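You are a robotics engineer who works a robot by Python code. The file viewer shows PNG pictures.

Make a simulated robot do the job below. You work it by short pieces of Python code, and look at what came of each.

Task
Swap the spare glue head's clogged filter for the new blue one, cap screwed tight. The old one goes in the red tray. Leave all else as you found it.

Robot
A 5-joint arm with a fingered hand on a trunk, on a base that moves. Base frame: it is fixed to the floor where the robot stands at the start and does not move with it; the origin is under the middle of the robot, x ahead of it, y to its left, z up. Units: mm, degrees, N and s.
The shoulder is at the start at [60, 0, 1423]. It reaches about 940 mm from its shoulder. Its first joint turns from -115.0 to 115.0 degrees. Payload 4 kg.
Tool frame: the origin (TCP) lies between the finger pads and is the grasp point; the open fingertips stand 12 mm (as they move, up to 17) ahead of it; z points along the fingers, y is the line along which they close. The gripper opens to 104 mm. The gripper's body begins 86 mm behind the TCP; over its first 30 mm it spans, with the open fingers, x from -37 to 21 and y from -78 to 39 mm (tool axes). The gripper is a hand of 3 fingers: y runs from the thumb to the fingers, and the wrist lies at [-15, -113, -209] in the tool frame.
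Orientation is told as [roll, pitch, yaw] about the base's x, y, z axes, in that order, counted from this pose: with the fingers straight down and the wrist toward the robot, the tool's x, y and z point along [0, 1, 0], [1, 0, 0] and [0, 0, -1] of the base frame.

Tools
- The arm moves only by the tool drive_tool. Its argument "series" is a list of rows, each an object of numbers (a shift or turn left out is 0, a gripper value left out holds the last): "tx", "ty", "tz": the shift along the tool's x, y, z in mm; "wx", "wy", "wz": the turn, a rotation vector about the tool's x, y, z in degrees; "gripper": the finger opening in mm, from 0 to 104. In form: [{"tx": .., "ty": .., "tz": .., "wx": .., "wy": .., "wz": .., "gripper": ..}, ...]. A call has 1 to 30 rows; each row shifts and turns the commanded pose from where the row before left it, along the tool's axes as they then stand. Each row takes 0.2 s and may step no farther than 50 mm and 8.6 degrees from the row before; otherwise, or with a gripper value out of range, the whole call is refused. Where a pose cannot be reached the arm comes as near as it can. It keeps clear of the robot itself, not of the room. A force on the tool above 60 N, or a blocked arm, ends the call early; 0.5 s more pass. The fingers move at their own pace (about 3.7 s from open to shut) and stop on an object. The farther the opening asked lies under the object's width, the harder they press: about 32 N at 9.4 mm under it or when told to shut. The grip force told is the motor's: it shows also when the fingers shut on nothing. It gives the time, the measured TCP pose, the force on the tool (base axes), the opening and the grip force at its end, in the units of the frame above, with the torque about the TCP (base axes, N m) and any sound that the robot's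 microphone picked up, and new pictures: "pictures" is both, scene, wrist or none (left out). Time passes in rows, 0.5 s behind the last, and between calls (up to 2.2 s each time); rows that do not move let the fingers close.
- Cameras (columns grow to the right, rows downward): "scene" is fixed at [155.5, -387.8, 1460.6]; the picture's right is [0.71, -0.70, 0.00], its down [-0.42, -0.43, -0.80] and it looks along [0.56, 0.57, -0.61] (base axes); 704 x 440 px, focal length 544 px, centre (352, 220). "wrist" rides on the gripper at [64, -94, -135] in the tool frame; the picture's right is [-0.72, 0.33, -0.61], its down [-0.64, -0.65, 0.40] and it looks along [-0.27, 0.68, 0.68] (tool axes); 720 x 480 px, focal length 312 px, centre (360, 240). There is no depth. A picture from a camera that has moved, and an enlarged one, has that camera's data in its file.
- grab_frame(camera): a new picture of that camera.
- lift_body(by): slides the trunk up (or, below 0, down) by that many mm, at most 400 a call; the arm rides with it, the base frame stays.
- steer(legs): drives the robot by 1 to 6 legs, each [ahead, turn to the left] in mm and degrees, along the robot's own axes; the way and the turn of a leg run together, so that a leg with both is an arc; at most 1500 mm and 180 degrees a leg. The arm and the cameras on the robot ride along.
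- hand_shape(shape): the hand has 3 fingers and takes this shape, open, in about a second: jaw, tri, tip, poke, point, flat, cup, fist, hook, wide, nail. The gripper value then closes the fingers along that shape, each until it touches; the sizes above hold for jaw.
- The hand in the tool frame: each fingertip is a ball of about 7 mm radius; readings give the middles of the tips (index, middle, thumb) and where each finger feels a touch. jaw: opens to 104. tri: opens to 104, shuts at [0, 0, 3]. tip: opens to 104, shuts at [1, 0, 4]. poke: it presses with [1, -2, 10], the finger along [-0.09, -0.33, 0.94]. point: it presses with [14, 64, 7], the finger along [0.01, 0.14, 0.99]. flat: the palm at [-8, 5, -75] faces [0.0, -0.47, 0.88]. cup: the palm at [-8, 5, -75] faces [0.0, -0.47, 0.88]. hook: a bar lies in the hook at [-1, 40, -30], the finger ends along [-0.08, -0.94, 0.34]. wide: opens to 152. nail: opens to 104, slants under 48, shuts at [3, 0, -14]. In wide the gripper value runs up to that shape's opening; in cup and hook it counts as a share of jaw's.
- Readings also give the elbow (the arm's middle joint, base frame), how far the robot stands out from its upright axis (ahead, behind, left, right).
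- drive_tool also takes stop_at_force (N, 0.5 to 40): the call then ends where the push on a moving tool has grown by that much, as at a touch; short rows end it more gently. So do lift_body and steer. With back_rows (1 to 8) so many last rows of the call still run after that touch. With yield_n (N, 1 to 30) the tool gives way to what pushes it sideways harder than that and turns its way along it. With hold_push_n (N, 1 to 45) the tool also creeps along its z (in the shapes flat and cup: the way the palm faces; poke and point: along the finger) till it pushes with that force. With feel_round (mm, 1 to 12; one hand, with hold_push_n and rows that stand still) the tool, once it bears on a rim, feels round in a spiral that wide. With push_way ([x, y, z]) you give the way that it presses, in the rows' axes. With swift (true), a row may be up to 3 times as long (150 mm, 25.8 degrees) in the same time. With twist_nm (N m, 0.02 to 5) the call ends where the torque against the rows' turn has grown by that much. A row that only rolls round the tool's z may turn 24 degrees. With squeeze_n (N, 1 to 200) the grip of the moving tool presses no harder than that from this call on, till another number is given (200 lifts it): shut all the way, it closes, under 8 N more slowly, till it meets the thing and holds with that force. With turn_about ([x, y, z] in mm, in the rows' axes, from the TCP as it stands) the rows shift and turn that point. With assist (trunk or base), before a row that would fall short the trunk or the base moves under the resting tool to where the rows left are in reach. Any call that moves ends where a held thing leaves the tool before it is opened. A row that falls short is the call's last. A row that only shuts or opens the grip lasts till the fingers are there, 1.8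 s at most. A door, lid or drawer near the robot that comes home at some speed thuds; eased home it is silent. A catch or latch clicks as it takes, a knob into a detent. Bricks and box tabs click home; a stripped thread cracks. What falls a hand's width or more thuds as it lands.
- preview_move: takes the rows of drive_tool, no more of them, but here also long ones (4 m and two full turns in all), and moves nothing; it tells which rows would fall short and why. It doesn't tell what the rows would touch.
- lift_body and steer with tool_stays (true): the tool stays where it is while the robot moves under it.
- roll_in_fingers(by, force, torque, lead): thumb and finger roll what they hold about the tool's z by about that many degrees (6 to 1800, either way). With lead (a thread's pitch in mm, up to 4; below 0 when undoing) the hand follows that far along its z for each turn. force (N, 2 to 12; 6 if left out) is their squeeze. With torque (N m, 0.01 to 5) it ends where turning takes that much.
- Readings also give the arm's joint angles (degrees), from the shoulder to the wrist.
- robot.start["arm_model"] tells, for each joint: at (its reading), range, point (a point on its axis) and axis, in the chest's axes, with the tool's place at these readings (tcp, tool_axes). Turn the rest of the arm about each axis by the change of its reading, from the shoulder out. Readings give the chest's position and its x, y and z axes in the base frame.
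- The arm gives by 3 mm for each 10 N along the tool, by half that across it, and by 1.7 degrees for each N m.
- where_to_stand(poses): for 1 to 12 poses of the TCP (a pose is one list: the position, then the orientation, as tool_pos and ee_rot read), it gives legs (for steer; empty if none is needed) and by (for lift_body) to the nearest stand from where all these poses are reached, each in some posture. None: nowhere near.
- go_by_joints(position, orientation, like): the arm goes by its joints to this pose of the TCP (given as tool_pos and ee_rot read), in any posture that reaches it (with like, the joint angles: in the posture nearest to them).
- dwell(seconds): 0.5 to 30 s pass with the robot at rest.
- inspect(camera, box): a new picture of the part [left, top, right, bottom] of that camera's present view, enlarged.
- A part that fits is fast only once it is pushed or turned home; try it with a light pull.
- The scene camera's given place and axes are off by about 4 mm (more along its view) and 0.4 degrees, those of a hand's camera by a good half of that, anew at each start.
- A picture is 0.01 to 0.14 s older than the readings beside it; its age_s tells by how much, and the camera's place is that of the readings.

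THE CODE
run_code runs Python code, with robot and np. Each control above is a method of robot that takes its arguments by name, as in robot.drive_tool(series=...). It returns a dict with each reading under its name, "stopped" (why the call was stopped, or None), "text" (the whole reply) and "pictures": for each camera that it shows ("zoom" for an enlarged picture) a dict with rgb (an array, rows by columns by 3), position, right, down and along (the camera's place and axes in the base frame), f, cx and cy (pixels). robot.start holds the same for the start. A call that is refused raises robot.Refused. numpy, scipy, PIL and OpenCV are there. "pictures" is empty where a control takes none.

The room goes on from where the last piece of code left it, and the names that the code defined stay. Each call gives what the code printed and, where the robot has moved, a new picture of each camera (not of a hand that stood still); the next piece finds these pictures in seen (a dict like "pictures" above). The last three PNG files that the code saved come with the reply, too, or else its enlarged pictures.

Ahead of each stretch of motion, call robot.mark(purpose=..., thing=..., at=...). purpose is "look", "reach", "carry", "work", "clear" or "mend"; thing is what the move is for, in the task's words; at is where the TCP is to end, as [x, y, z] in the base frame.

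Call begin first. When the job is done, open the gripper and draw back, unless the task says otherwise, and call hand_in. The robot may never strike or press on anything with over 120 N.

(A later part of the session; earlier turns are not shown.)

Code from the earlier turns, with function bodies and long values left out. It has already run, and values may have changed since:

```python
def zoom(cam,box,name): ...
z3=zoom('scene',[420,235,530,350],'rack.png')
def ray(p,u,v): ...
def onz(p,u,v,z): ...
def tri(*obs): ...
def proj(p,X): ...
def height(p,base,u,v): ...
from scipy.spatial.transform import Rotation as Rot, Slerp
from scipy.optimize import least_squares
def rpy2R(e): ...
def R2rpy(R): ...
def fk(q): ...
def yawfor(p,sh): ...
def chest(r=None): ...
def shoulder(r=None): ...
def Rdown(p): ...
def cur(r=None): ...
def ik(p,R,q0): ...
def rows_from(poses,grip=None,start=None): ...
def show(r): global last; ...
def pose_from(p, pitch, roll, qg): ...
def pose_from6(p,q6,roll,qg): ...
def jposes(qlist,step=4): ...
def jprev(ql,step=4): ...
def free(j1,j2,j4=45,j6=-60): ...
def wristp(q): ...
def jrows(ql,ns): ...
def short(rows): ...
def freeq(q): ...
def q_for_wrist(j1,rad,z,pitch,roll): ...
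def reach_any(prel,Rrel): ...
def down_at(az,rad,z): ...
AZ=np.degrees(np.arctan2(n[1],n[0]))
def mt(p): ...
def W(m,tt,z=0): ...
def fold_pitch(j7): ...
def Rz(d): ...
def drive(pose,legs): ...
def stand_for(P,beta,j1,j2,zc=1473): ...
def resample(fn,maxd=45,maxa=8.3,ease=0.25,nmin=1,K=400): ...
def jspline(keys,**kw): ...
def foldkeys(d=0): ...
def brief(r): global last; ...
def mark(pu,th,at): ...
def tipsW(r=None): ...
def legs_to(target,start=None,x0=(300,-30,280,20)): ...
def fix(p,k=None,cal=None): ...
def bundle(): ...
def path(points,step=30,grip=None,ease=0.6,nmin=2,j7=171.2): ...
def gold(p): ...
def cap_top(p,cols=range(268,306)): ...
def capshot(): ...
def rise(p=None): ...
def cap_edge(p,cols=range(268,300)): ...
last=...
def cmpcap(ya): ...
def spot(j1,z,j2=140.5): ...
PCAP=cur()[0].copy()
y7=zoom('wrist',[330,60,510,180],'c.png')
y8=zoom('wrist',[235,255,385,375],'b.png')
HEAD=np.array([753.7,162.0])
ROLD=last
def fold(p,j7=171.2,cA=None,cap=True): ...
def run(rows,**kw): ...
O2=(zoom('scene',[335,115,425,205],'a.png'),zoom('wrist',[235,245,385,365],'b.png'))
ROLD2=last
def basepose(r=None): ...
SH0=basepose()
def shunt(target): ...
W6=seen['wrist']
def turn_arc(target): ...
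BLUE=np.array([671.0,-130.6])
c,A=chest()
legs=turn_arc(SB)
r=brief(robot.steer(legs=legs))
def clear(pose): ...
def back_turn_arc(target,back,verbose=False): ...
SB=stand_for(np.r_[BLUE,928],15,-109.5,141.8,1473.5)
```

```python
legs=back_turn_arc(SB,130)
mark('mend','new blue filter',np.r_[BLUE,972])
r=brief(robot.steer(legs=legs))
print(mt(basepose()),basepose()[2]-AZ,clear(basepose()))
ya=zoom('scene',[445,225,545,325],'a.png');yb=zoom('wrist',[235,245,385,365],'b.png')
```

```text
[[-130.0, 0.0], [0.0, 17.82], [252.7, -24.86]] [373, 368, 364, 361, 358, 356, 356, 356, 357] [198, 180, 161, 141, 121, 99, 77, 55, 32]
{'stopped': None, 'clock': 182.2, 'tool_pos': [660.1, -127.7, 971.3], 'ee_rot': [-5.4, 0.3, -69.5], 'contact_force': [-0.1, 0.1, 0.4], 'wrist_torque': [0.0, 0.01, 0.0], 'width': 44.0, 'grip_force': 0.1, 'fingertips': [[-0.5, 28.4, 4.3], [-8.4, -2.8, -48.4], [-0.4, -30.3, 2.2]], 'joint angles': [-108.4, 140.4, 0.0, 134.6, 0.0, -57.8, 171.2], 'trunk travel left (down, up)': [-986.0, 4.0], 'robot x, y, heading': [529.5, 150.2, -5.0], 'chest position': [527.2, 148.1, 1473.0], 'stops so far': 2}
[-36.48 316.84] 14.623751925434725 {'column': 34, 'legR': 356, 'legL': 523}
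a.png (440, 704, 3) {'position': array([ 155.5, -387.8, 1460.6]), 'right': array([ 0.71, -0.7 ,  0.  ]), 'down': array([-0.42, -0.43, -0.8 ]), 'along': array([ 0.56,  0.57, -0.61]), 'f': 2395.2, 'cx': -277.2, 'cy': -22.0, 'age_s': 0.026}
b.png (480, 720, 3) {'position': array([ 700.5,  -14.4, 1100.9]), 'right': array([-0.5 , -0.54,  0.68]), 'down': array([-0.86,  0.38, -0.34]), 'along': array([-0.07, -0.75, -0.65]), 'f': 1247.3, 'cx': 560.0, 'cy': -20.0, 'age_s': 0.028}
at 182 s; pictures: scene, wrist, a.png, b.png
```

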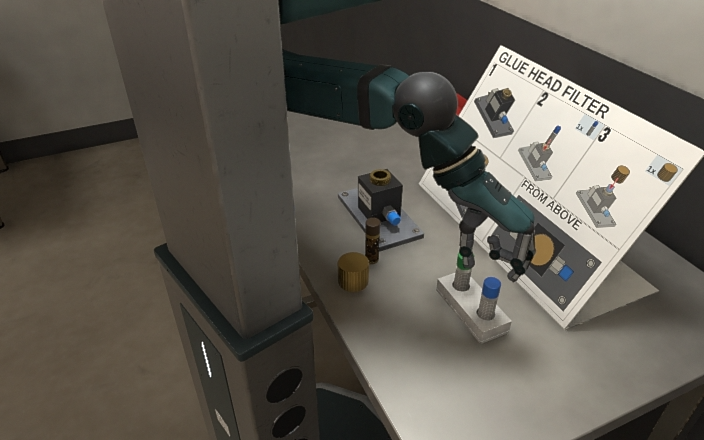

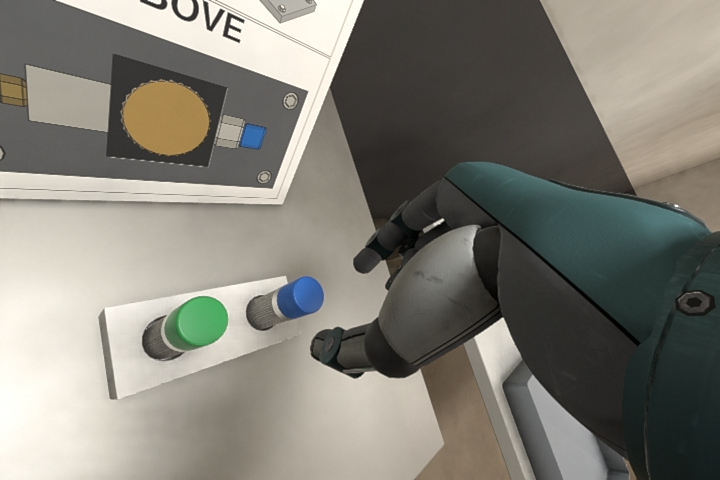

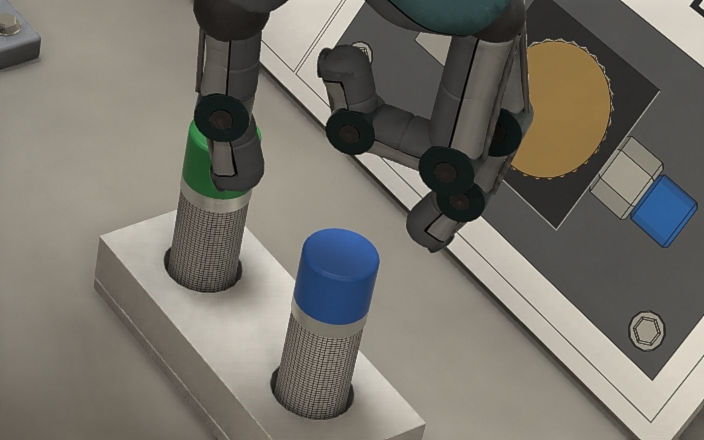

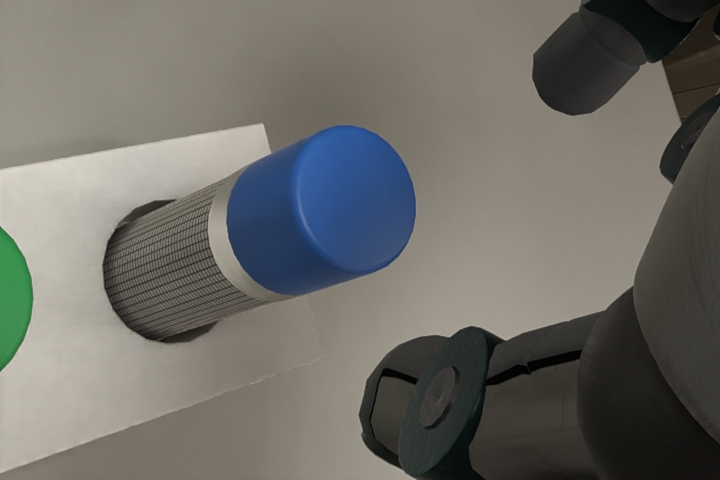

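```python
b1=onz(fix(yb),354,198,936.4);o1=onz(fix(y8),416,207,966.2)
print(b1,o1,ROLD['tool_pos'],tri((fix(yb),354,198),(fix(ya),340,254)))
print(proj(fix(ya),tipsW()))
c,A=chest();print('implied chest',cur()[0]-A@fk(np.array(last['joint angles']))[0],c)
J2MAX=140.4
tg=np.r_[b1[:2]+(np.array([753.7,161.7])-o1[:2]),929]
rows=path([np.r_[tg[:2],952],tg],step=12,ease=0.9);print(tg,R2rpy(fold(tg)[1]))
```

```text
[ 670.39 -133.    936.4 ] [754.11 159.36 966.2 ] [753.7, 161.2, 958.3] (array([ 670.27, -130.97,  938.29]), [np.float64(0.7304885772520563), np.float64(0.7304885772519495)])
[[421.56 225.23]
 [344.58  65.93]
 [232.1  163.58]]
implied chest [ 526.55  149.48 1473.03] [ 527.2  148.1 1473. ]
rows 6 J1 -110.1 -108.8 J2 140.3 140.4 end [-110.14  140.4     0.    127.06    0.    -48.06  171.2 ] 4: the arm would meet the robot's body; short by 10.0 mm and 0.0 degrees
[ 669.98 -130.66  929.  ] [ -5.63  -2.05 -67.88]
at 182 s; pictures: scene, wrist
```

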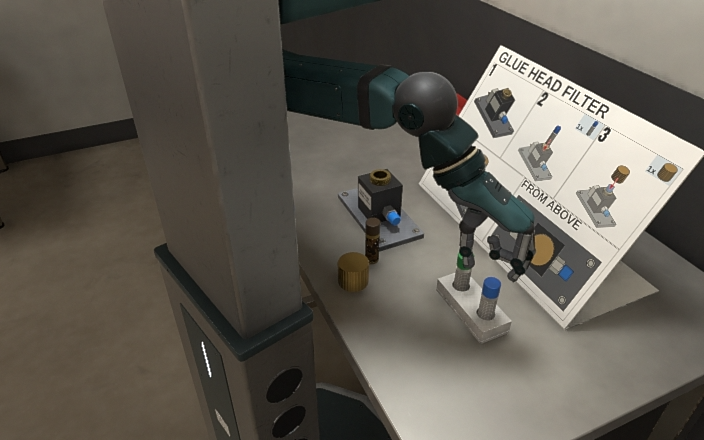

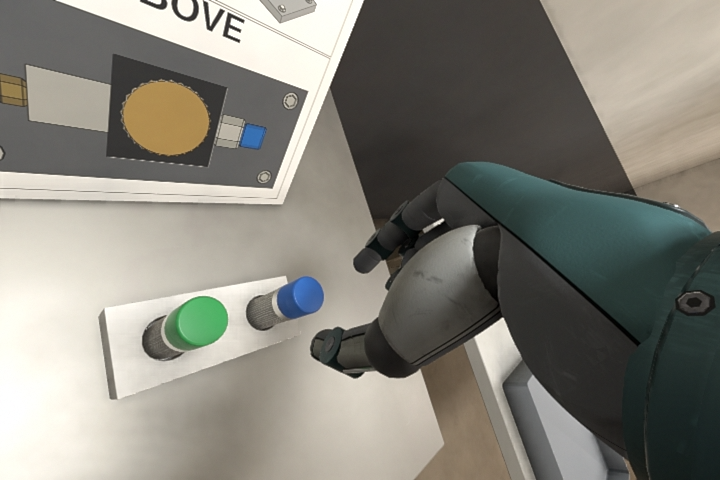

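```python
import ast
rng=np.random.default_rng(0)
def cmd_R():
    D=rng.uniform(-900,900,(8,3));Y=[]
    for d in D:
        tx=robot.preview_move(series=[dict(tx=float(d[0]),ty=float(d[1]),tz=float(d[2]))])['text']
        Y.append(np.mean(ast.literal_eval(tx.split('(base frame): ')[1].split('\n')[0]),0))
    Y=np.array(Y);D=D+np.mean(last['fingertips'],0)
    R=Rot.align_vectors(Y-Y.mean(0),D-D.mean(0))[0].as_matrix()
    return Y.mean(0)-R@D.mean(0),R
pc,Rcmd=cmd_R();print(pc,R2rpy(Rcmd),last['tool_pos'],last['ee_rot'])
def chest(r=None):
    r=r or last;A=np.array(r['chest axes'],float).T
    imp=np.array(r['tool_pos'])-A@fk(np.array(r['joint angles']))[0]
    return (np.array(r['chest position'])+imp)/2,A
def plan(points,**kw):
    global J2MAX
    J2MAX=min(140.5,last['joint angles'][1]+0.1)
    for i in range(8):
        rows=path(points,**kw)
        if short(rows).startswith('every'): return rows
        J2MAX-=0.15
    raise RuntimeError('no plan')
rows=plan([np.r_[tg[:2],952],tg],step=12,ease=0.9)
mark('reach','new blue filter',tg)
r=run(rows)
ya=zoom('scene',[445,245,545,345],'a.png');yb=zoom('wrist',[250,245,400,365],'b.png')
```

```text
[ 661.07 -128.49  971.46] [ -5.33   0.17 -69.54] [660.1, -127.7, 971.3] [-5.4, 0.3, -69.5]
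rows 6 J1 -110.2 -108.8 J2 140.4 140.5 end [-110.16  140.5     0.    126.99    0.    -48.02  171.2 ] 5: the arm would meet the robot's body; short by 9.0 mm and 0.0 degrees
rows 6 J1 -110.2 -108.8 J2 140.4 140.4 end [-110.16  140.35    0.    126.97    0.    -47.6   171.2 ] every row is in reach
{'stopped': None, 'clock': 183.8, 'tool_pos': [670.4, -133.2, 929.6], 'ee_rot': [-5.4, -2.4, -67.9], 'contact_force': [-0.1, 0.2, 0.1], 'wrist_torque': [0.0, -0.02, 0.0], 'width': 44.0, 'grip_force': 0.0, 'fingertips': [[-0.5, 28.4, 4.3], [-8.4, -2.8, -48.4], [-0.4, -30.3, 2.2]], 'joint angles': [-110.3, 140.5, 0.0, 127.0, 0.0, -47.7, 171.5], "joints allow a turn about the tool's z of": [0.0, 0.0], 'trunk travel left (down, up)': [-986.0, 4.0], 'robot x, y, heading': [529.6, 150.2, -5.0], 'chest position': [526.2, 149.0, 1472.6], 'stops so far': 2}
a.png (440, 704, 3) {'position': array([ 155.5, -387.8, 1460.6]), 'right': array([ 0.71, -0.7 ,  0.  ]), 'down': array([-0.42, -0.43, -0.8 ]), 'along': array([ 0.56,  0.57, -0.61]), 'f': 2395.2, 'cx': -277.2, 'cy': -110.0, 'age_s': 0.029}
b.png (480, 720, 3) {'position': array([ 705.3,   -9.9, 1055.9]), 'right': array([-0.5 , -0.52,  0.69]), 'down': array([-0.87,  0.34, -0.37]), 'along': array([-0.04, -0.78, -0.62]), 'f': 1247.3, 'cx': 500.0, 'cy': -20.0, 'age_s': 0.031}
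at 184 s; pictures: scene, wrist, a.png, b.png
```

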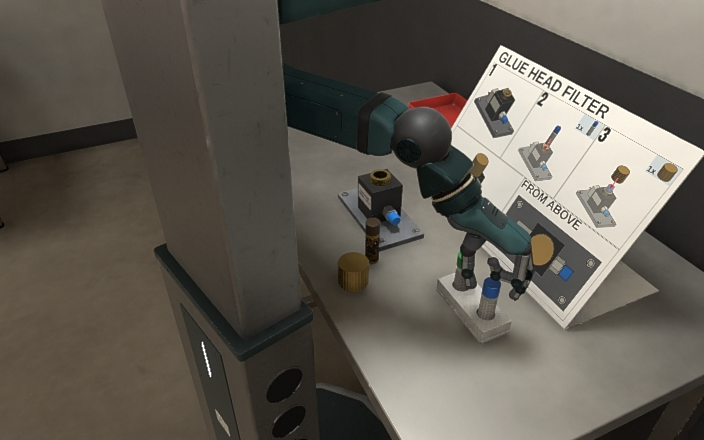

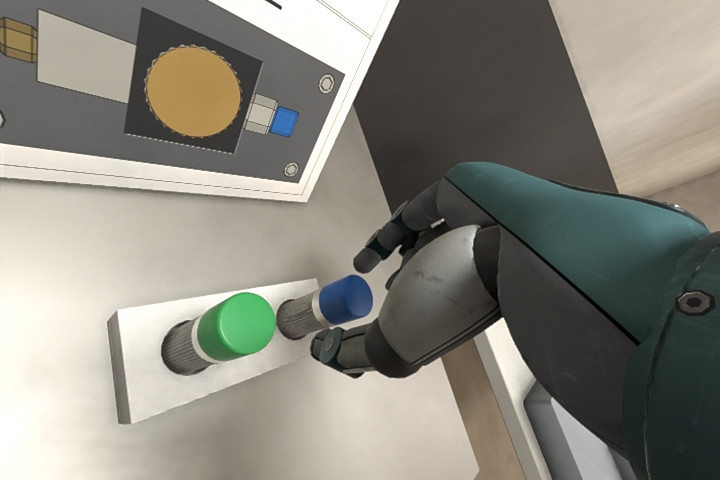

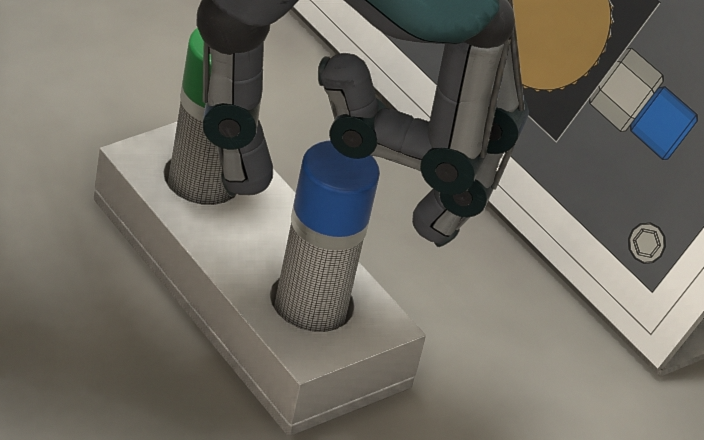

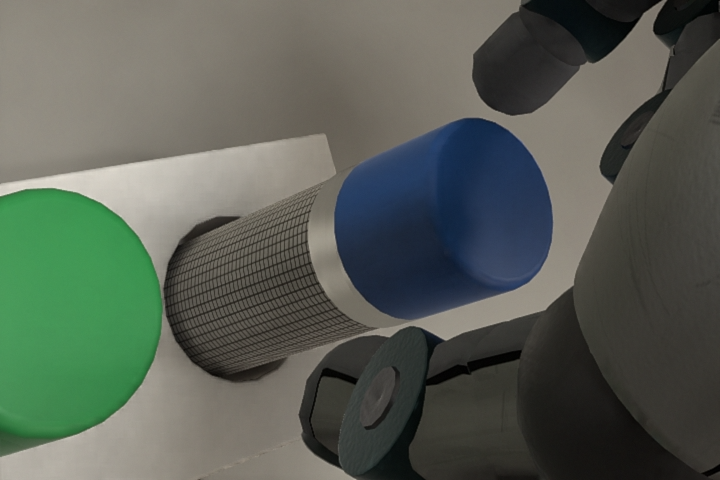

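```python
r=brief(robot.drive_tool(series=[{'gripper':0}],squeeze_n=12))
RB=last;p=cur()[0];xy=np.array([670.2,-132.2])
tg=np.r_[xy+[-3,0],1031]
rows=plan([np.r_[xy,945],np.r_[xy,962],tg],step=13,ease=0.9)
mark('carry','new blue filter',tg)
r=run(rows)
B1=(zoom('scene',[445,205,565,325],'a.png'),zoom('wrist',[235,245,385,365],'b.png'))
SH1=SH0.copy();SH1[:2]+=(Rz(SH0[2])@np.array([0,6,0]))[:2]
def back_arc_then(target,first):
    s0=basepose();s=drive(s0,[first]);d=target[:2]-s[:2];ch=np.linalg.norm(d);dirn=np.degrees(np.arctan2(d[1],d[0]))
    a=2*(target[2]-dirn);L=ch/np.sinc(np.radians(a)/2/np.pi)
    legs=[[float(x) for x in first],[0.,float(round(target[2]-a-s[2],2))],[float(round(L,1)),float(round(a,2))]]
    cl=[clear(drive(s0,[[first[0]*u,first[1]*u]])) for u in np.linspace(0,1,6)]+[clear(drive(s,[legs[1],[L*u,a*u]])) for u in np.linspace(0,1,6)]
    print(legs,mt(s),[x['legR'] for x in cl],[x['column'] for x in cl])
    return legs
for f in ([-250,24],[-280,24],[-300,24],[-320,24]): back_arc_then(SH1,f)
```

```text
{'stopped': None, 'clock': 185.7, 'tool_pos': [670.2, -133.0, 929.2], 'ee_rot': [-5.5, -2.4, -68.0], 'contact_force': [0.5, -0.2, 0.2], 'mean force': [-0.05, -0.08, -0.01], 'wrist_torque': [0.02, 0.01, -0.04], 'width': 20.0, 'grip_force': 12.1, 'fingertips': [[0.3, 17.5, 4.8], [-7.5, -2.9, -53.0], [-0.3, -15.2, 3.2]], 'touch': [[1.3, 13.8, 3.1], None, [2.1, -10.1, 2.4]], 'joint angles': [-110.3, 140.5, 0.0, 126.9, 0.0, -47.7, 171.5], "joints allow a turn about the tool's z of": [0.0, 0.0], 'trunk travel left (down, up)': [-986.0, 4.0], 'robot x, y, heading': [529.5, 150.2, -5.0], 'chest position': [526.2, 149.0, 1472.6], 'stops so far': 2}
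rows 12 J1 -110.3 -109.7 J2 140.5 140.5 end [-109.69  140.5     0.    143.48    0.    -64.66  171.2 ] every row is in reach
{'stopped': None, 'clock': 188.5, 'tool_pos': [666.7, -130.9, 1032.2], 'ee_rot': [-5.6, -1.7, -68.3], 'contact_force': [0.4, 0.2, -0.2], 'wrist_torque': [0.02, 0.02, 0.01], 'width': 19.9, 'grip_force': 12.4, 'fingertips': [[0.3, 17.5, 4.8], [-7.4, -3.2, -58.6], [-0.3, -15.2, 3.2]], 'touch': [[1.1, 13.8, 3.1], None, [2.2, -10.1, 3.2]], 'joint angles': [-109.7, 140.3, 0.0, 143.6, 0.0, -64.8, 171.1], "joints allow a turn about the tool's z of": [0.0, 0.0], 'trunk travel left (down, up)': [-986.0, 4.0], 'robot x, y, heading': [529.5, 150.2, -5.0], 'chest position': [526.2, 149.0, 1472.6], 'stops so far': 2}
a.png (440, 704, 3) {'position': array([ 155.5, -387.8, 1460.6]), 'right': array([ 0.71, -0.7 ,  0.  ]), 'down': array([-0.42, -0.43, -0.8 ]), 'along': array([ 0.56,  0.57, -0.61]), 'f': 1996.0, 'cx': -209.0, 'cy': 55.0, 'age_s': 0.04}
b.png (480, 720, 3) {'position': array([ 701.8,  -10.3, 1157. ]), 'right': array([-0.5 , -0.53,  0.69]), 'down': array([-0.87,  0.35, -0.36]), 'along': array([-0.05, -0.78, -0.63]), 'f': 1247.3, 'cx': 560.0, 'cy': -20.0, 'age_s': 0.042}
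[[-250.0, 24.0], [0.0, 29.79], [268.2, -11.85]] [-259.52  205.41] [356, 356, 358, 362, 368, 377, 377, 396, 419, 445, 474, 505] [35, 72, 107, 141, 173, 203, 148, 131, 112, 91, 68, 43]
[[-280.0, 24.0], [0.0, 22.95], [292.5, -5.01]] [-286.14  192.06] [356, 356, 359, 366, 376, 389, 389, 401, 419, 443, 472, 505] [35, 78, 118, 157, 194, 229, 185, 159, 131, 103, 73, 43]
[[-300.0, 24.0], [0.0, 19.0], [309.3, -1.06]] [-303.89  183.16] [356, 356, 361, 370, 382, 398, 398, 405, 420, 442, 471, 505] [35, 81, 126, 169, 209, 247, 210, 177, 144, 110, 77, 43]
[[-320.0, 24.0], [0.0, 15.47], [326.6, 2.48]] [-321.64  174.27] [356, 357, 363, 373, 389, 408, 408, 409, 420, 441, 469, 505] [35, 85, 133, 180, 224, 265, 234, 195, 156, 118, 81, 43]
at 189 s; pictures: scene, wrist, a.png, b.png
```

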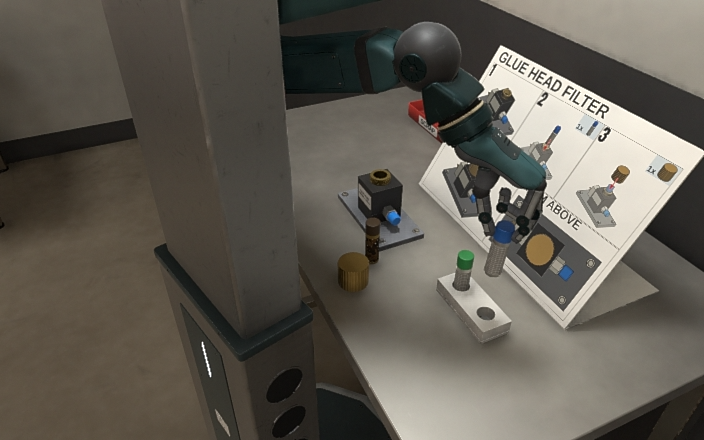

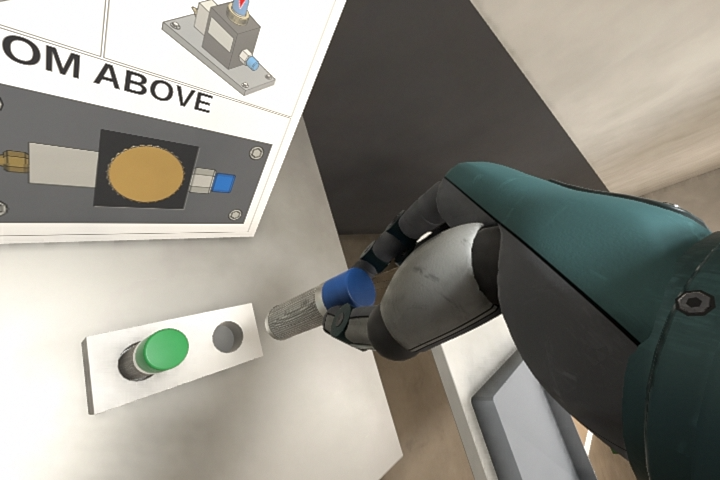

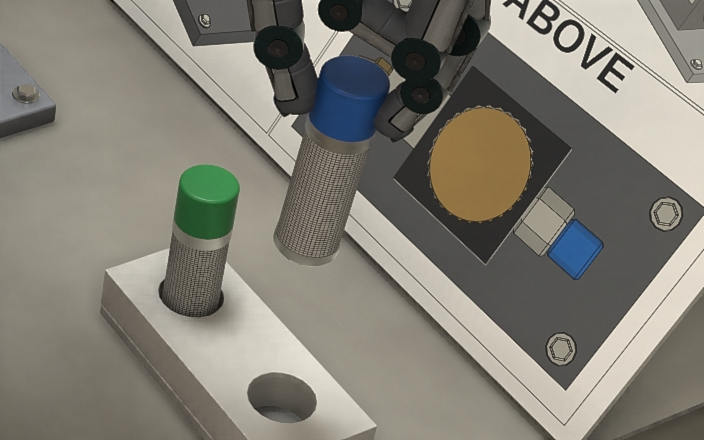

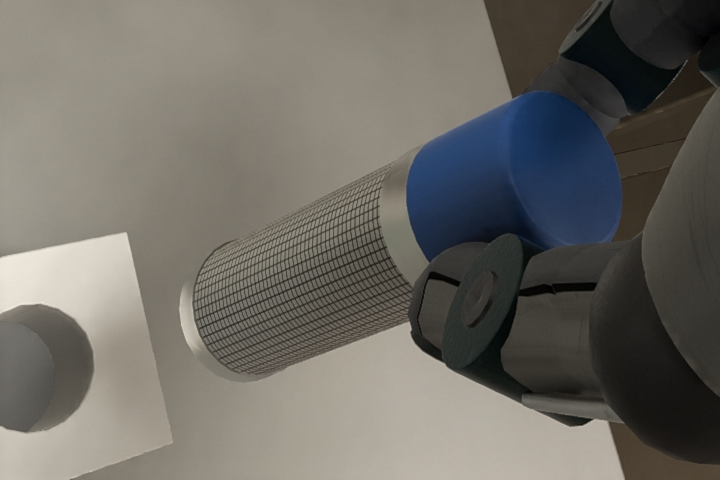

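```python
RB1=last
def circ(cn,ax,r,N=240):
    ax=ax/np.linalg.norm(ax);e1=np.cross(ax,[1,0,0]);e1/=np.linalg.norm(e1);e2=np.cross(ax,e1)
    a=np.linspace(0,2*np.pi,N);return cn+r*(np.outer(np.cos(a),e1)+np.outer(np.sin(a),e2))
def dist_to(pts,uv):
    a=pts[:-1];b=pts[1:];d=b-a;s=np.clip(((uv-a)*d).sum(1)/(d*d).sum(1),0,1);return np.linalg.norm(a+d*s[:,None]-uv,axis=1).min()
def fitfilter(views,T0,B0):
    def res(x):
        T,B=x[:3],x[3:6];out=[(np.linalg.norm(T-B)-80.5)/1,(x[6]-11.6)/.3,(x[7]-11.2)/.3]
        for p,tp,bp in views:
            p=fix(p);ct=proj(p,circ(T,T-B,x[6]));cb=proj(p,circ(B,T-B,x[7]))
            out+=[dist_to(ct,np.array(u))/1.5 for u in tp]+[dist_to(cb,np.array(u))/1.5 for u in bp]
        return out
    s=least_squares(res,np.r_[T0,B0,11.6,11.2]);print('rms',np.sqrt(np.mean(s.fun**2)),s.x[6:]);return s.x[:3],s.x[3:6]
T0=tri((fix(B1[0]),353,78),(fix(B1[1]),565,169));B0=tri((fix(B1[0]),307.5,241),(fix(B1[1]),238,312));print(T0,B0)
p,R=cur();Tt=R.T@(T0[0]-p);Bt=R.T@(B0[0]-p);ax=(Bt-Tt)/np.linalg.norm(Bt-Tt);print('blue',Tt,Bt,np.degrees(ax[:2]),np.linalg.norm(Bt-Tt))
To=tri((fix(O2[0]),357,70),(fix(O2[1]),559,206));Bo=tri((fix(O2[0]),353,270),(fix(O2[1]),248,312));print(To,Bo)
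p,R=cur(ROLD2);a=R.T@(To[0]-p);b=R.T@(Bo[0]-p);print('old',a,b,np.degrees((b-a)[:2]/np.linalg.norm(b-a)),np.linalg.norm(b-a))
```

```text
(array([ 668.12, -133.46, 1039.87]), [np.float64(0.8194541384698054), np.float64(0.8194541384695923)]) (array([ 666.98, -128.69,  960.97]), [np.float64(0.40495494536865934), np.float64(0.40495494536854665)])
blue [-0.37  3.13 -7.59] [ 8.01 -4.06 70.7 ] [ 6.07 -5.22] 79.0576065365629
(array([ 752.33,  161.11, 1034.57]), [np.float64(0.6836317094153694), np.float64(0.6836317094155067)]) (array([752.74, 160.74, 954.13]), [np.float64(0.1287649818371939), np.float64(0.12876498183698995)])
old [-1.52 -0.89 -7.27] [ 5.96 -1.33 72.82] [ 5.33 -0.32] 80.44216136446312
at 189 s; pictures: none, as the robot has not moved
```

```python
SH1=SH0.copy();SH1[:2]+=(Rz(SH0[2]+100)@np.array([17,0,0]))[:2]
legs=back_arc_then(SH1,[-285,24])
mark('carry','new blue filter',np.r_[HEAD,1031])
r=brief(robot.steer(legs=legs))
print(basepose(),SH1,clear(basepose()))
B2=(zoom('scene',[335,110,425,200],'a.png'),zoom('wrist',[235,245,385,365],'b.png'))
```

```text
[[-285.0, 24.0], [0.0, 26.14], [294.4, -8.2]] [-290.58  189.84] [356, 356, 360, 367, 378, 391, 391, 405, 425, 450, 480, 512] [35, 78, 120, 160, 198, 234, 185, 161, 137, 110, 83, 54]
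{'stopped': None, 'clock': 193.9, 'tool_pos': [762.7, 190.2, 1030.7], 'ee_rot': [-5.6, -2.3, -26.9], 'contact_force': [-0.5, 1.1, -0.1], 'wrist_torque': [-0.01, -0.02, -0.02], 'width': 20.0, 'grip_force': 12.0, 'fingertips': [[0.1, 17.3, 4.0], [-8.5, -2.1, -58.4], [0.7, -15.5, 2.4]], 'touch': [[1.3, 12.7, 3.7], None, [2.7, -10.0, 2.9]], 'joint angles': [-109.6, 140.0, 0.0, 143.6, 0.0, -64.0, 171.1], 'trunk travel left (down, up)': [-986.0, 4.0], 'robot x, y, heading': [472.0, 314.7, 36.5], 'chest position': [472.9, 306.2, 1473.5], 'stops so far': 2}
[472.71 306.37  36.37] [467.19 307.01  36.91] {'column': 50, 'legR': 511, 'legL': 426}
a.png (440, 704, 3) {'position': array([ 155.5, -387.8, 1460.6]), 'right': array([ 0.71, -0.7 ,  0.  ]), 'down': array([-0.42, -0.43, -0.8 ]), 'along': array([ 0.56,  0.57, -0.61]), 'f': 2661.4, 'cx': 215.1, 'cy': 537.8, 'age_s': 0.021}
b.png (480, 720, 3) {'position': array([ 708.1,  304.2, 1154.8]), 'right': array([-0.03, -0.72,  0.69]), 'down': array([-0.88, -0.31, -0.36]), 'along': array([ 0.48, -0.62, -0.62]), 'f': 1247.3, 'cx': 560.0, 'cy': -20.0, 'age_s': 0.023}
at 194 s; pictures: scene, wrist, a.png, b.png
```

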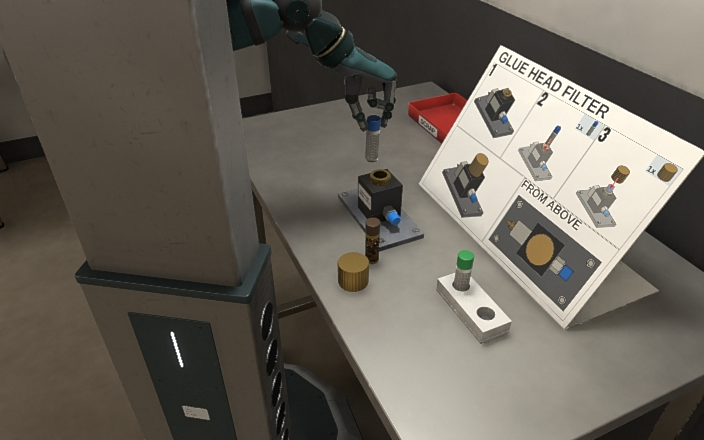

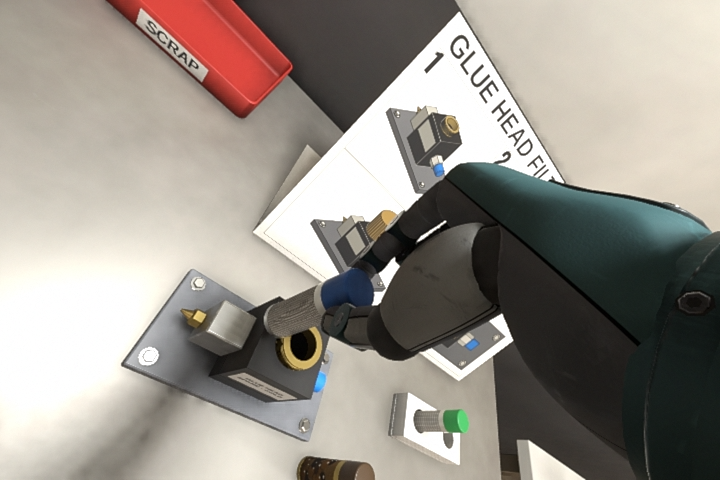

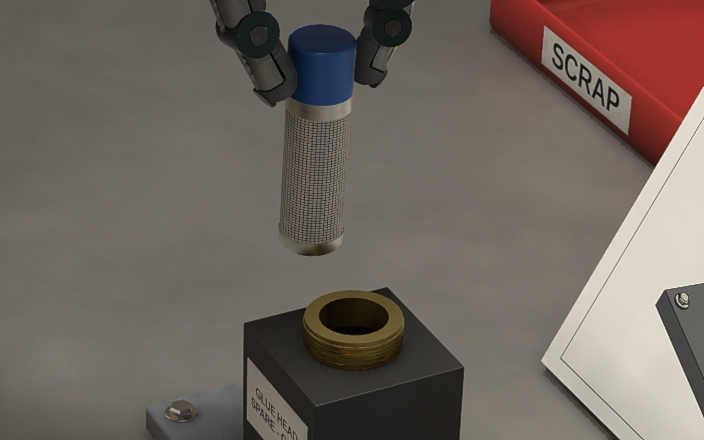

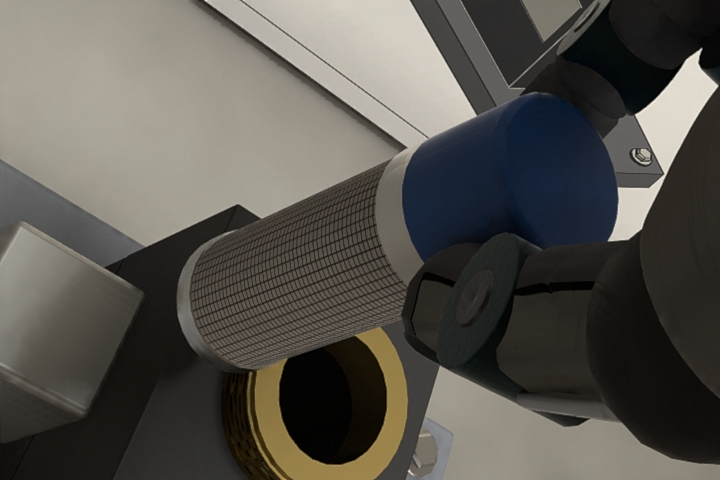

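```python
T0=tri((fix(B2[0]),322,39),(fix(B2[1]),561,172));B0=tri((fix(B2[0]),311.5,238),(fix(B2[1]),236,303));NK=tri((fix(B2[0]),354,316),(fix(B2[1]),333,392));print(T0,B0,NK)
p,R=cur();Tt=R.T@(T0[0]-p);Bt=R.T@(B0[0]-p);ax=(Bt-Tt)/np.linalg.norm(Bt-Tt);print('blue',Tt,Bt,np.degrees(ax[:2]),np.linalg.norm(Bt-Tt))
NECK=NK[0]
def tcp_for(pt_tool,world):
    x=np.array(world,float)-cur()[1]@pt_tool
    for i in range(12):
        pp,R,q=fold(x);x=x+0.7*(np.array(world)-(pp+R@pt_tool))
    return x
J2MAX=140.05
for dz in (5,-20,-57):
    x=tcp_for(Bt,NECK+[0,0,dz]);pp,R,q=fold(x);print(x,R2rpy(R),q,'top',pp+R@Tt)
tg=tcp_for(Bt,NECK+[0,0,5])
rows=plan([tg+[1,4,6],tg],step=10,ease=0.9)
mark('carry','new blue filter',tg)
r=run(rows)
B3=(zoom('scene',[335,110,425,200],'a.png'),zoom('wrist',[235,245,385,365],'b.png'))
```

```text
(array([ 764.61,  190.46, 1039.87]), [np.float64(0.17290766180579692), np.float64(0.17290766180584022)]) (array([762.64, 191.85, 959.83]), [np.float64(0.4561021678103118), np.float64(0.45610216781015084)]) (array([753.05, 160.56, 944.76]), [np.float64(0.19974650814957623), np.float64(0.1997465081494934)])
blue [ 0.2   1.95 -9.16] [ 8.35 -3.64 70.31] [ 5.83 -4.  ] 80.0817011991308
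[ 751.33  160.24 1020.64] [ -5.8   -3.94 -33.1 ] [-103.49  140.05    0.    141.29    0.    -60.07  171.2 ] top [ 753.09  160.45 1029.85]
[751.62 160.   995.64] [ -5.76  -3.64 -33.11] [-103.49  140.05    0.    137.38    0.    -56.45  171.2 ] top [ 753.41  160.17 1004.84]
[751.41 160.18 958.64] [ -5.79  -3.86 -33.11] [-103.49  140.05    0.    131.35    0.    -50.2   171.2 ] top [753.17 160.37 967.85]
rows 6 J1 -108.8 -103.5 J2 140.1 140.1 end [-103.49  140.1     0.    141.29    0.    -60.18  171.2 ] every row is in reach
{'stopped': None, 'clock': 195.4, 'tool_pos': [751.1, 159.7, 1018.9], 'ee_rot': [-5.7, -3.8, -33.2], 'contact_force': [0.1, -0.5, -0.6], 'wrist_torque': [-0.01, 0.0, -0.04], 'width': 19.7, 'grip_force': 12.4, 'fingertips': [[0.4, 18.9, 3.9], [-8.5, -2.1, -58.4], [0.0, -15.6, 3.2]], 'touch': [[1.3, 12.8, 3.1], None, [2.1, -10.3, 3.3]], 'joint angles': [-103.5, 140.2, 0.0, 141.1, 0.0, -60.3, 171.3], "joints allow a turn about the tool's z of": [0.0, 0.0], 'trunk travel left (down, up)': [-986.0, 4.0], 'robot x, y, heading': [472.0, 314.7, 36.5], 'chest position': [473.4, 306.3, 1473.5], 'stops so far': 2}
a.png (440, 704, 3) {'position': array([ 155.5, -387.8, 1460.6]), 'right': array([ 0.71, -0.7 ,  0.  ]), 'down': array([-0.42, -0.43, -0.8 ]), 'along': array([ 0.56,  0.57, -0.61]), 'f': 2661.4, 'cx': 215.1, 'cy': 537.8, 'age_s': 0.041}
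b.png (480, 720, 3) {'position': array([ 706.6,  280.7, 1141. ]), 'right': array([-0.12, -0.7 ,  0.7 ]), 'down': array([-0.9 , -0.22, -0.38]), 'along': array([ 0.42, -0.68, -0.6 ]), 'f': 1247.3, 'cx': 560.0, 'cy': -20.0, 'age_s': 0.043}
at 195 s; pictures: scene, wrist, a.png, b.png
```

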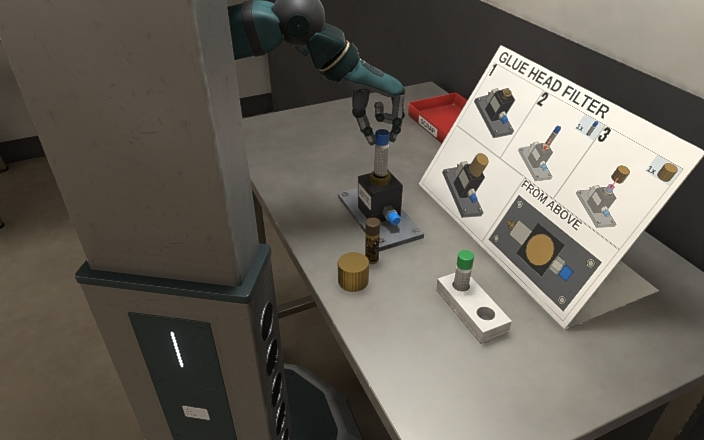

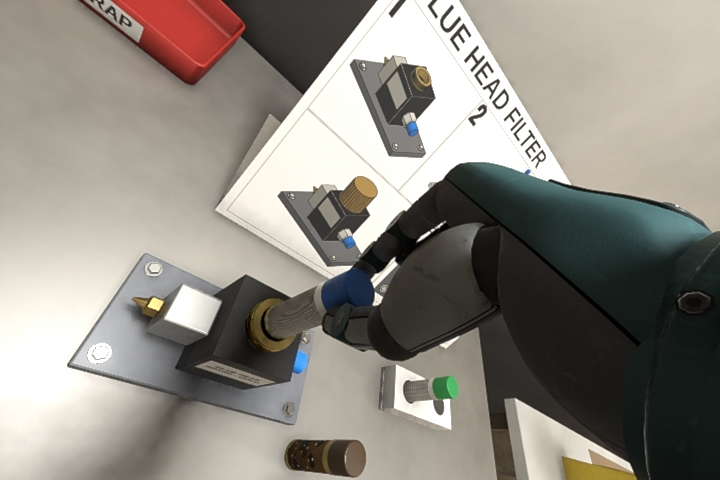

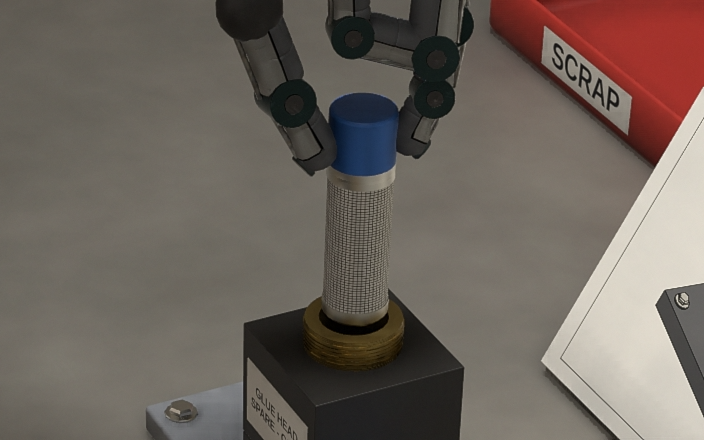

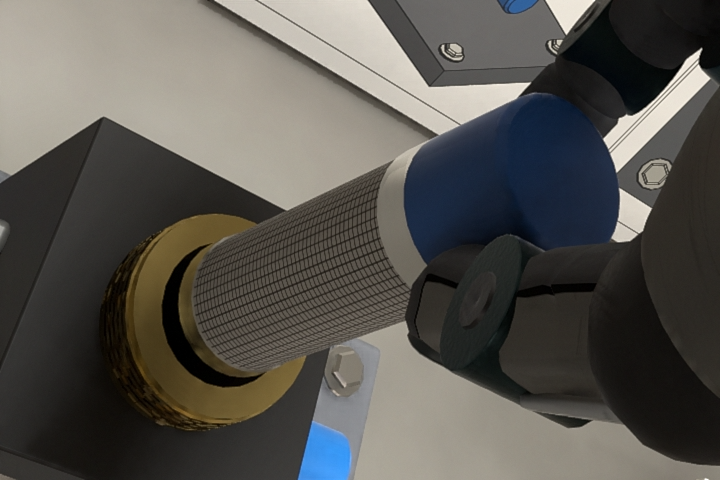

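```python
xy=np.array([750.8,160.4])
tg=np.r_[xy,955]
rows=plan([np.r_[xy,1016],tg],step=4,ease=0)
mark('carry','new blue filter',np.r_[xy,957.5])
r=run(rows,stop_at_force=4)
B4=(zoom('scene',[345,145,415,215],'a.png'),zoom('wrist',[250,245,400,365],'b.png'))
```

```text
rows 16 J1 -103.5 -103.5 J2 140.3 140.3 end [-103.49  140.3     0.    130.86    0.    -50.57  171.2 ] every row is in reach
{'stopped': None, 'clock': 199.1, 'tool_pos': [751.0, 160.6, 958.0], 'ee_rot': [-5.8, -3.1, -33.1], 'contact_force': [0.1, -0.6, 0.9], 'wrist_torque': [-0.02, -0.02, 0.01], 'width': 19.7, 'grip_force': 11.8, 'fingertips': [[0.4, 18.9, 3.9], [-8.5, -2.1, -58.4], [0.0, -15.6, 3.2]], 'touch': [[0.0, 13.0, 3.6], None, [1.4, -9.5, 3.0]], 'joint angles': [-103.5, 140.4, 0.0, 131.2, 0.0, -51.2, 171.2], "joints allow a turn about the tool's z of": [0.0, 0.0], 'trunk travel left (down, up)': [-986.0, 4.0], 'robot x, y, heading': [472.0, 314.7, 36.5], 'chest position': [473.0, 306.6, 1473.5], 'stops so far': 2}
a.png (440, 704, 3) {'position': array([ 155.5, -387.8, 1460.6]), 'right': array([ 0.71, -0.7 ,  0.  ]), 'down': array([-0.42, -0.43, -0.8 ]), 'along': array([ 0.56,  0.57, -0.61]), 'f': 3421.8, 'cx': 176.0, 'cy': 471.4, 'age_s': 0.024}
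b.png (480, 720, 3) {'position': array([ 707.9,  280.4, 1080.5]), 'right': array([-0.11, -0.71,  0.7 ]), 'down': array([-0.9 , -0.22, -0.37]), 'along': array([ 0.42, -0.67, -0.61]), 'f': 1247.3, 'cx': 500.0, 'cy': -20.0, 'age_s': 0.026}
at 199 s; pictures: scene, wrist, a.png, b.png
```

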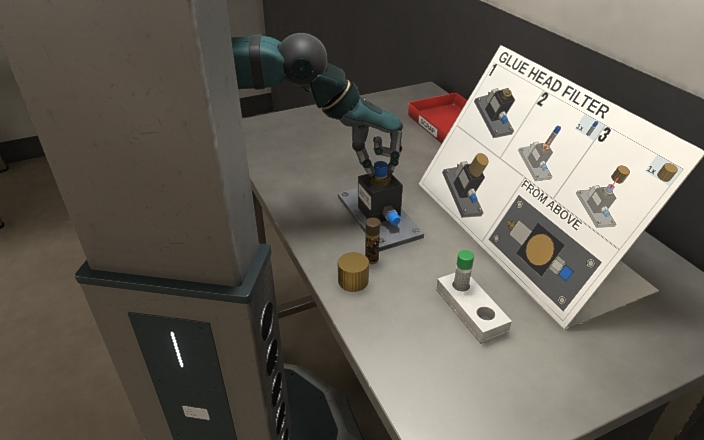

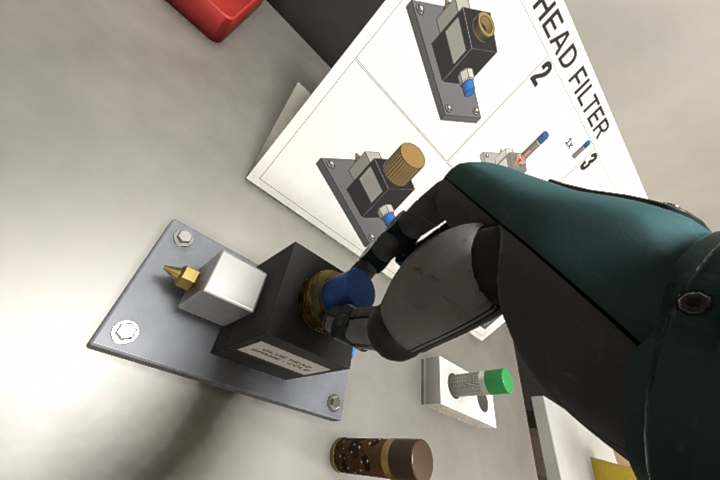

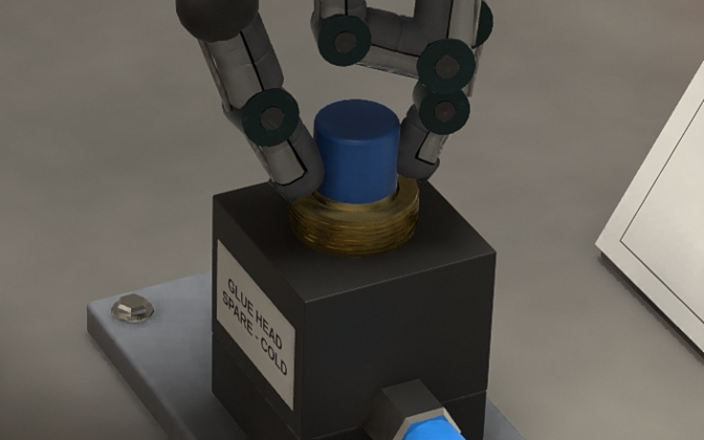

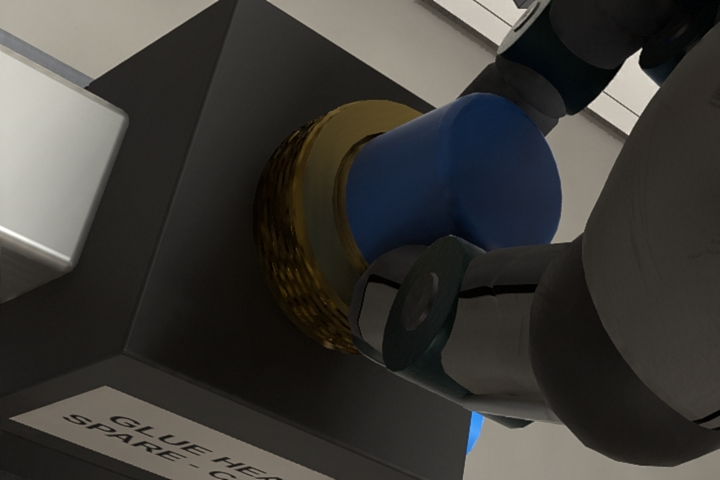

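```python
mark('clear','new blue filter',np.r_[xy,985])
r=brief(robot.drive_tool(series=[{'gripper':42}]))
zc_=robot.inspect(camera='scene',box=[315,180,435,300])['pictures']['zoom']
print(onz(fix(zc_),273,302,893),PCAP)
tg=np.r_[PCAP[:2],915]
J2MAX=140.4
rows=plan([np.r_[xy,982],np.r_[715,120,990],np.r_[650,84,972],np.r_[606,71,948],tg],step=24,ease=0.9)
for i,row in enumerate(rows): row['gripper']=42 if i<3 else 66
mark('reach','cap of the spare glue head',tg)
r=run(rows)
ya=zoom('scene',[305,200,405,300],'a.png');yb=zoom('wrist',[215,245,395,385],'b.png');N1=zoom('scene',[345,145,415,215],'c.png')
```

```text
{'stopped': None, 'clock': 200.5, 'tool_pos': [751.0, 160.7, 957.6], 'ee_rot': [-5.7, -3.0, -33.1], 'contact_force': [0.2, 0.0, 0.0], 'mean force': [0.03, -0.06, 0.4], 'wrist_torque': [-0.02, -0.03, -0.01], 'width': 42.7, 'grip_force': 0.0, 'fingertips': [[-0.1, 27.7, 3.3], [-9.0, -3.8, -48.4], [-0.4, -28.9, 2.6]], 'joint angles': [-103.5, 140.5, 0.0, 131.1, 0.0, -51.2, 171.2], "joints allow a turn about the tool's z of": [0.0, 0.0], 'trunk travel left (down, up)': [-986.0, 4.0], 'robot x, y, heading': [472.0, 314.7, 36.5], 'chest position': [473.2, 306.5, 1473.5], 'stops so far': 2}
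[597.79  69.97 893.  ] [601.8  70.7 879.2]
rows 15 J1 -103.5 -68.2 J2 140.5 140.5 end [-68.23 140.5    0.   124.66   0.   -46.01 171.2 ] every row is in reach
{'stopped': None, 'clock': 203.9, 'tool_pos': [601.9, 71.2, 914.2], 'ee_rot': [-5.4, -2.0, -68.5], 'contact_force': [0.2, 0.1, -0.3], 'wrist_torque': [0.01, 0.01, 0.0], 'width': 64.8, 'grip_force': 0.0, 'fingertips': [[-0.2, 39.3, 4.3], [-8.3, -4.0, -47.6], [-0.5, -41.4, 2.7]], 'joint angles': [-68.3, 140.4, 0.0, 124.7, 0.0, -45.7, 171.4], "joints allow a turn about the tool's z of": [0.0, 0.0], 'trunk travel left (down, up)': [-986.0, 4.0], 'robot x, y, heading': [472.0, 314.7, 36.5], 'chest position': [473.2, 306.4, 1473.5], 'stops so far': 2}
a.png (440, 704, 3) {'position': array([ 155.5, -387.8, 1460.6]), 'right': array([ 0.71, -0.7 ,  0.  ]), 'down': array([-0.42, -0.43, -0.8 ]), 'along': array([ 0.56,  0.57, -0.61]), 'f': 2395.2, 'cx': 338.8, 'cy': 88.0, 'age_s': 0.035}
b.png (480, 720, 3) {'position': array([ 637.9,  190.5, 1040.4]), 'right': array([-0.5 , -0.52,  0.69]), 'down': array([-0.86,  0.35, -0.36]), 'along': array([-0.05, -0.78, -0.63]), 'f': 1069.1, 'cx': 548.6, 'cy': -17.1, 'age_s': 0.036}
c.png (440, 704, 3) {'position': array([ 155.5, -387.8, 1460.6]), 'right': array([ 0.71, -0.7 ,  0.  ]), 'down': array([-0.42, -0.43, -0.8 ]), 'along': array([ 0.56,  0.57, -0.61]), 'f': 3421.8, 'cx': 176.0, 'cy': 471.4, 'age_s': 0.035}
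at 204 s; pictures: scene, wrist, a.png, b.png, c.png
```

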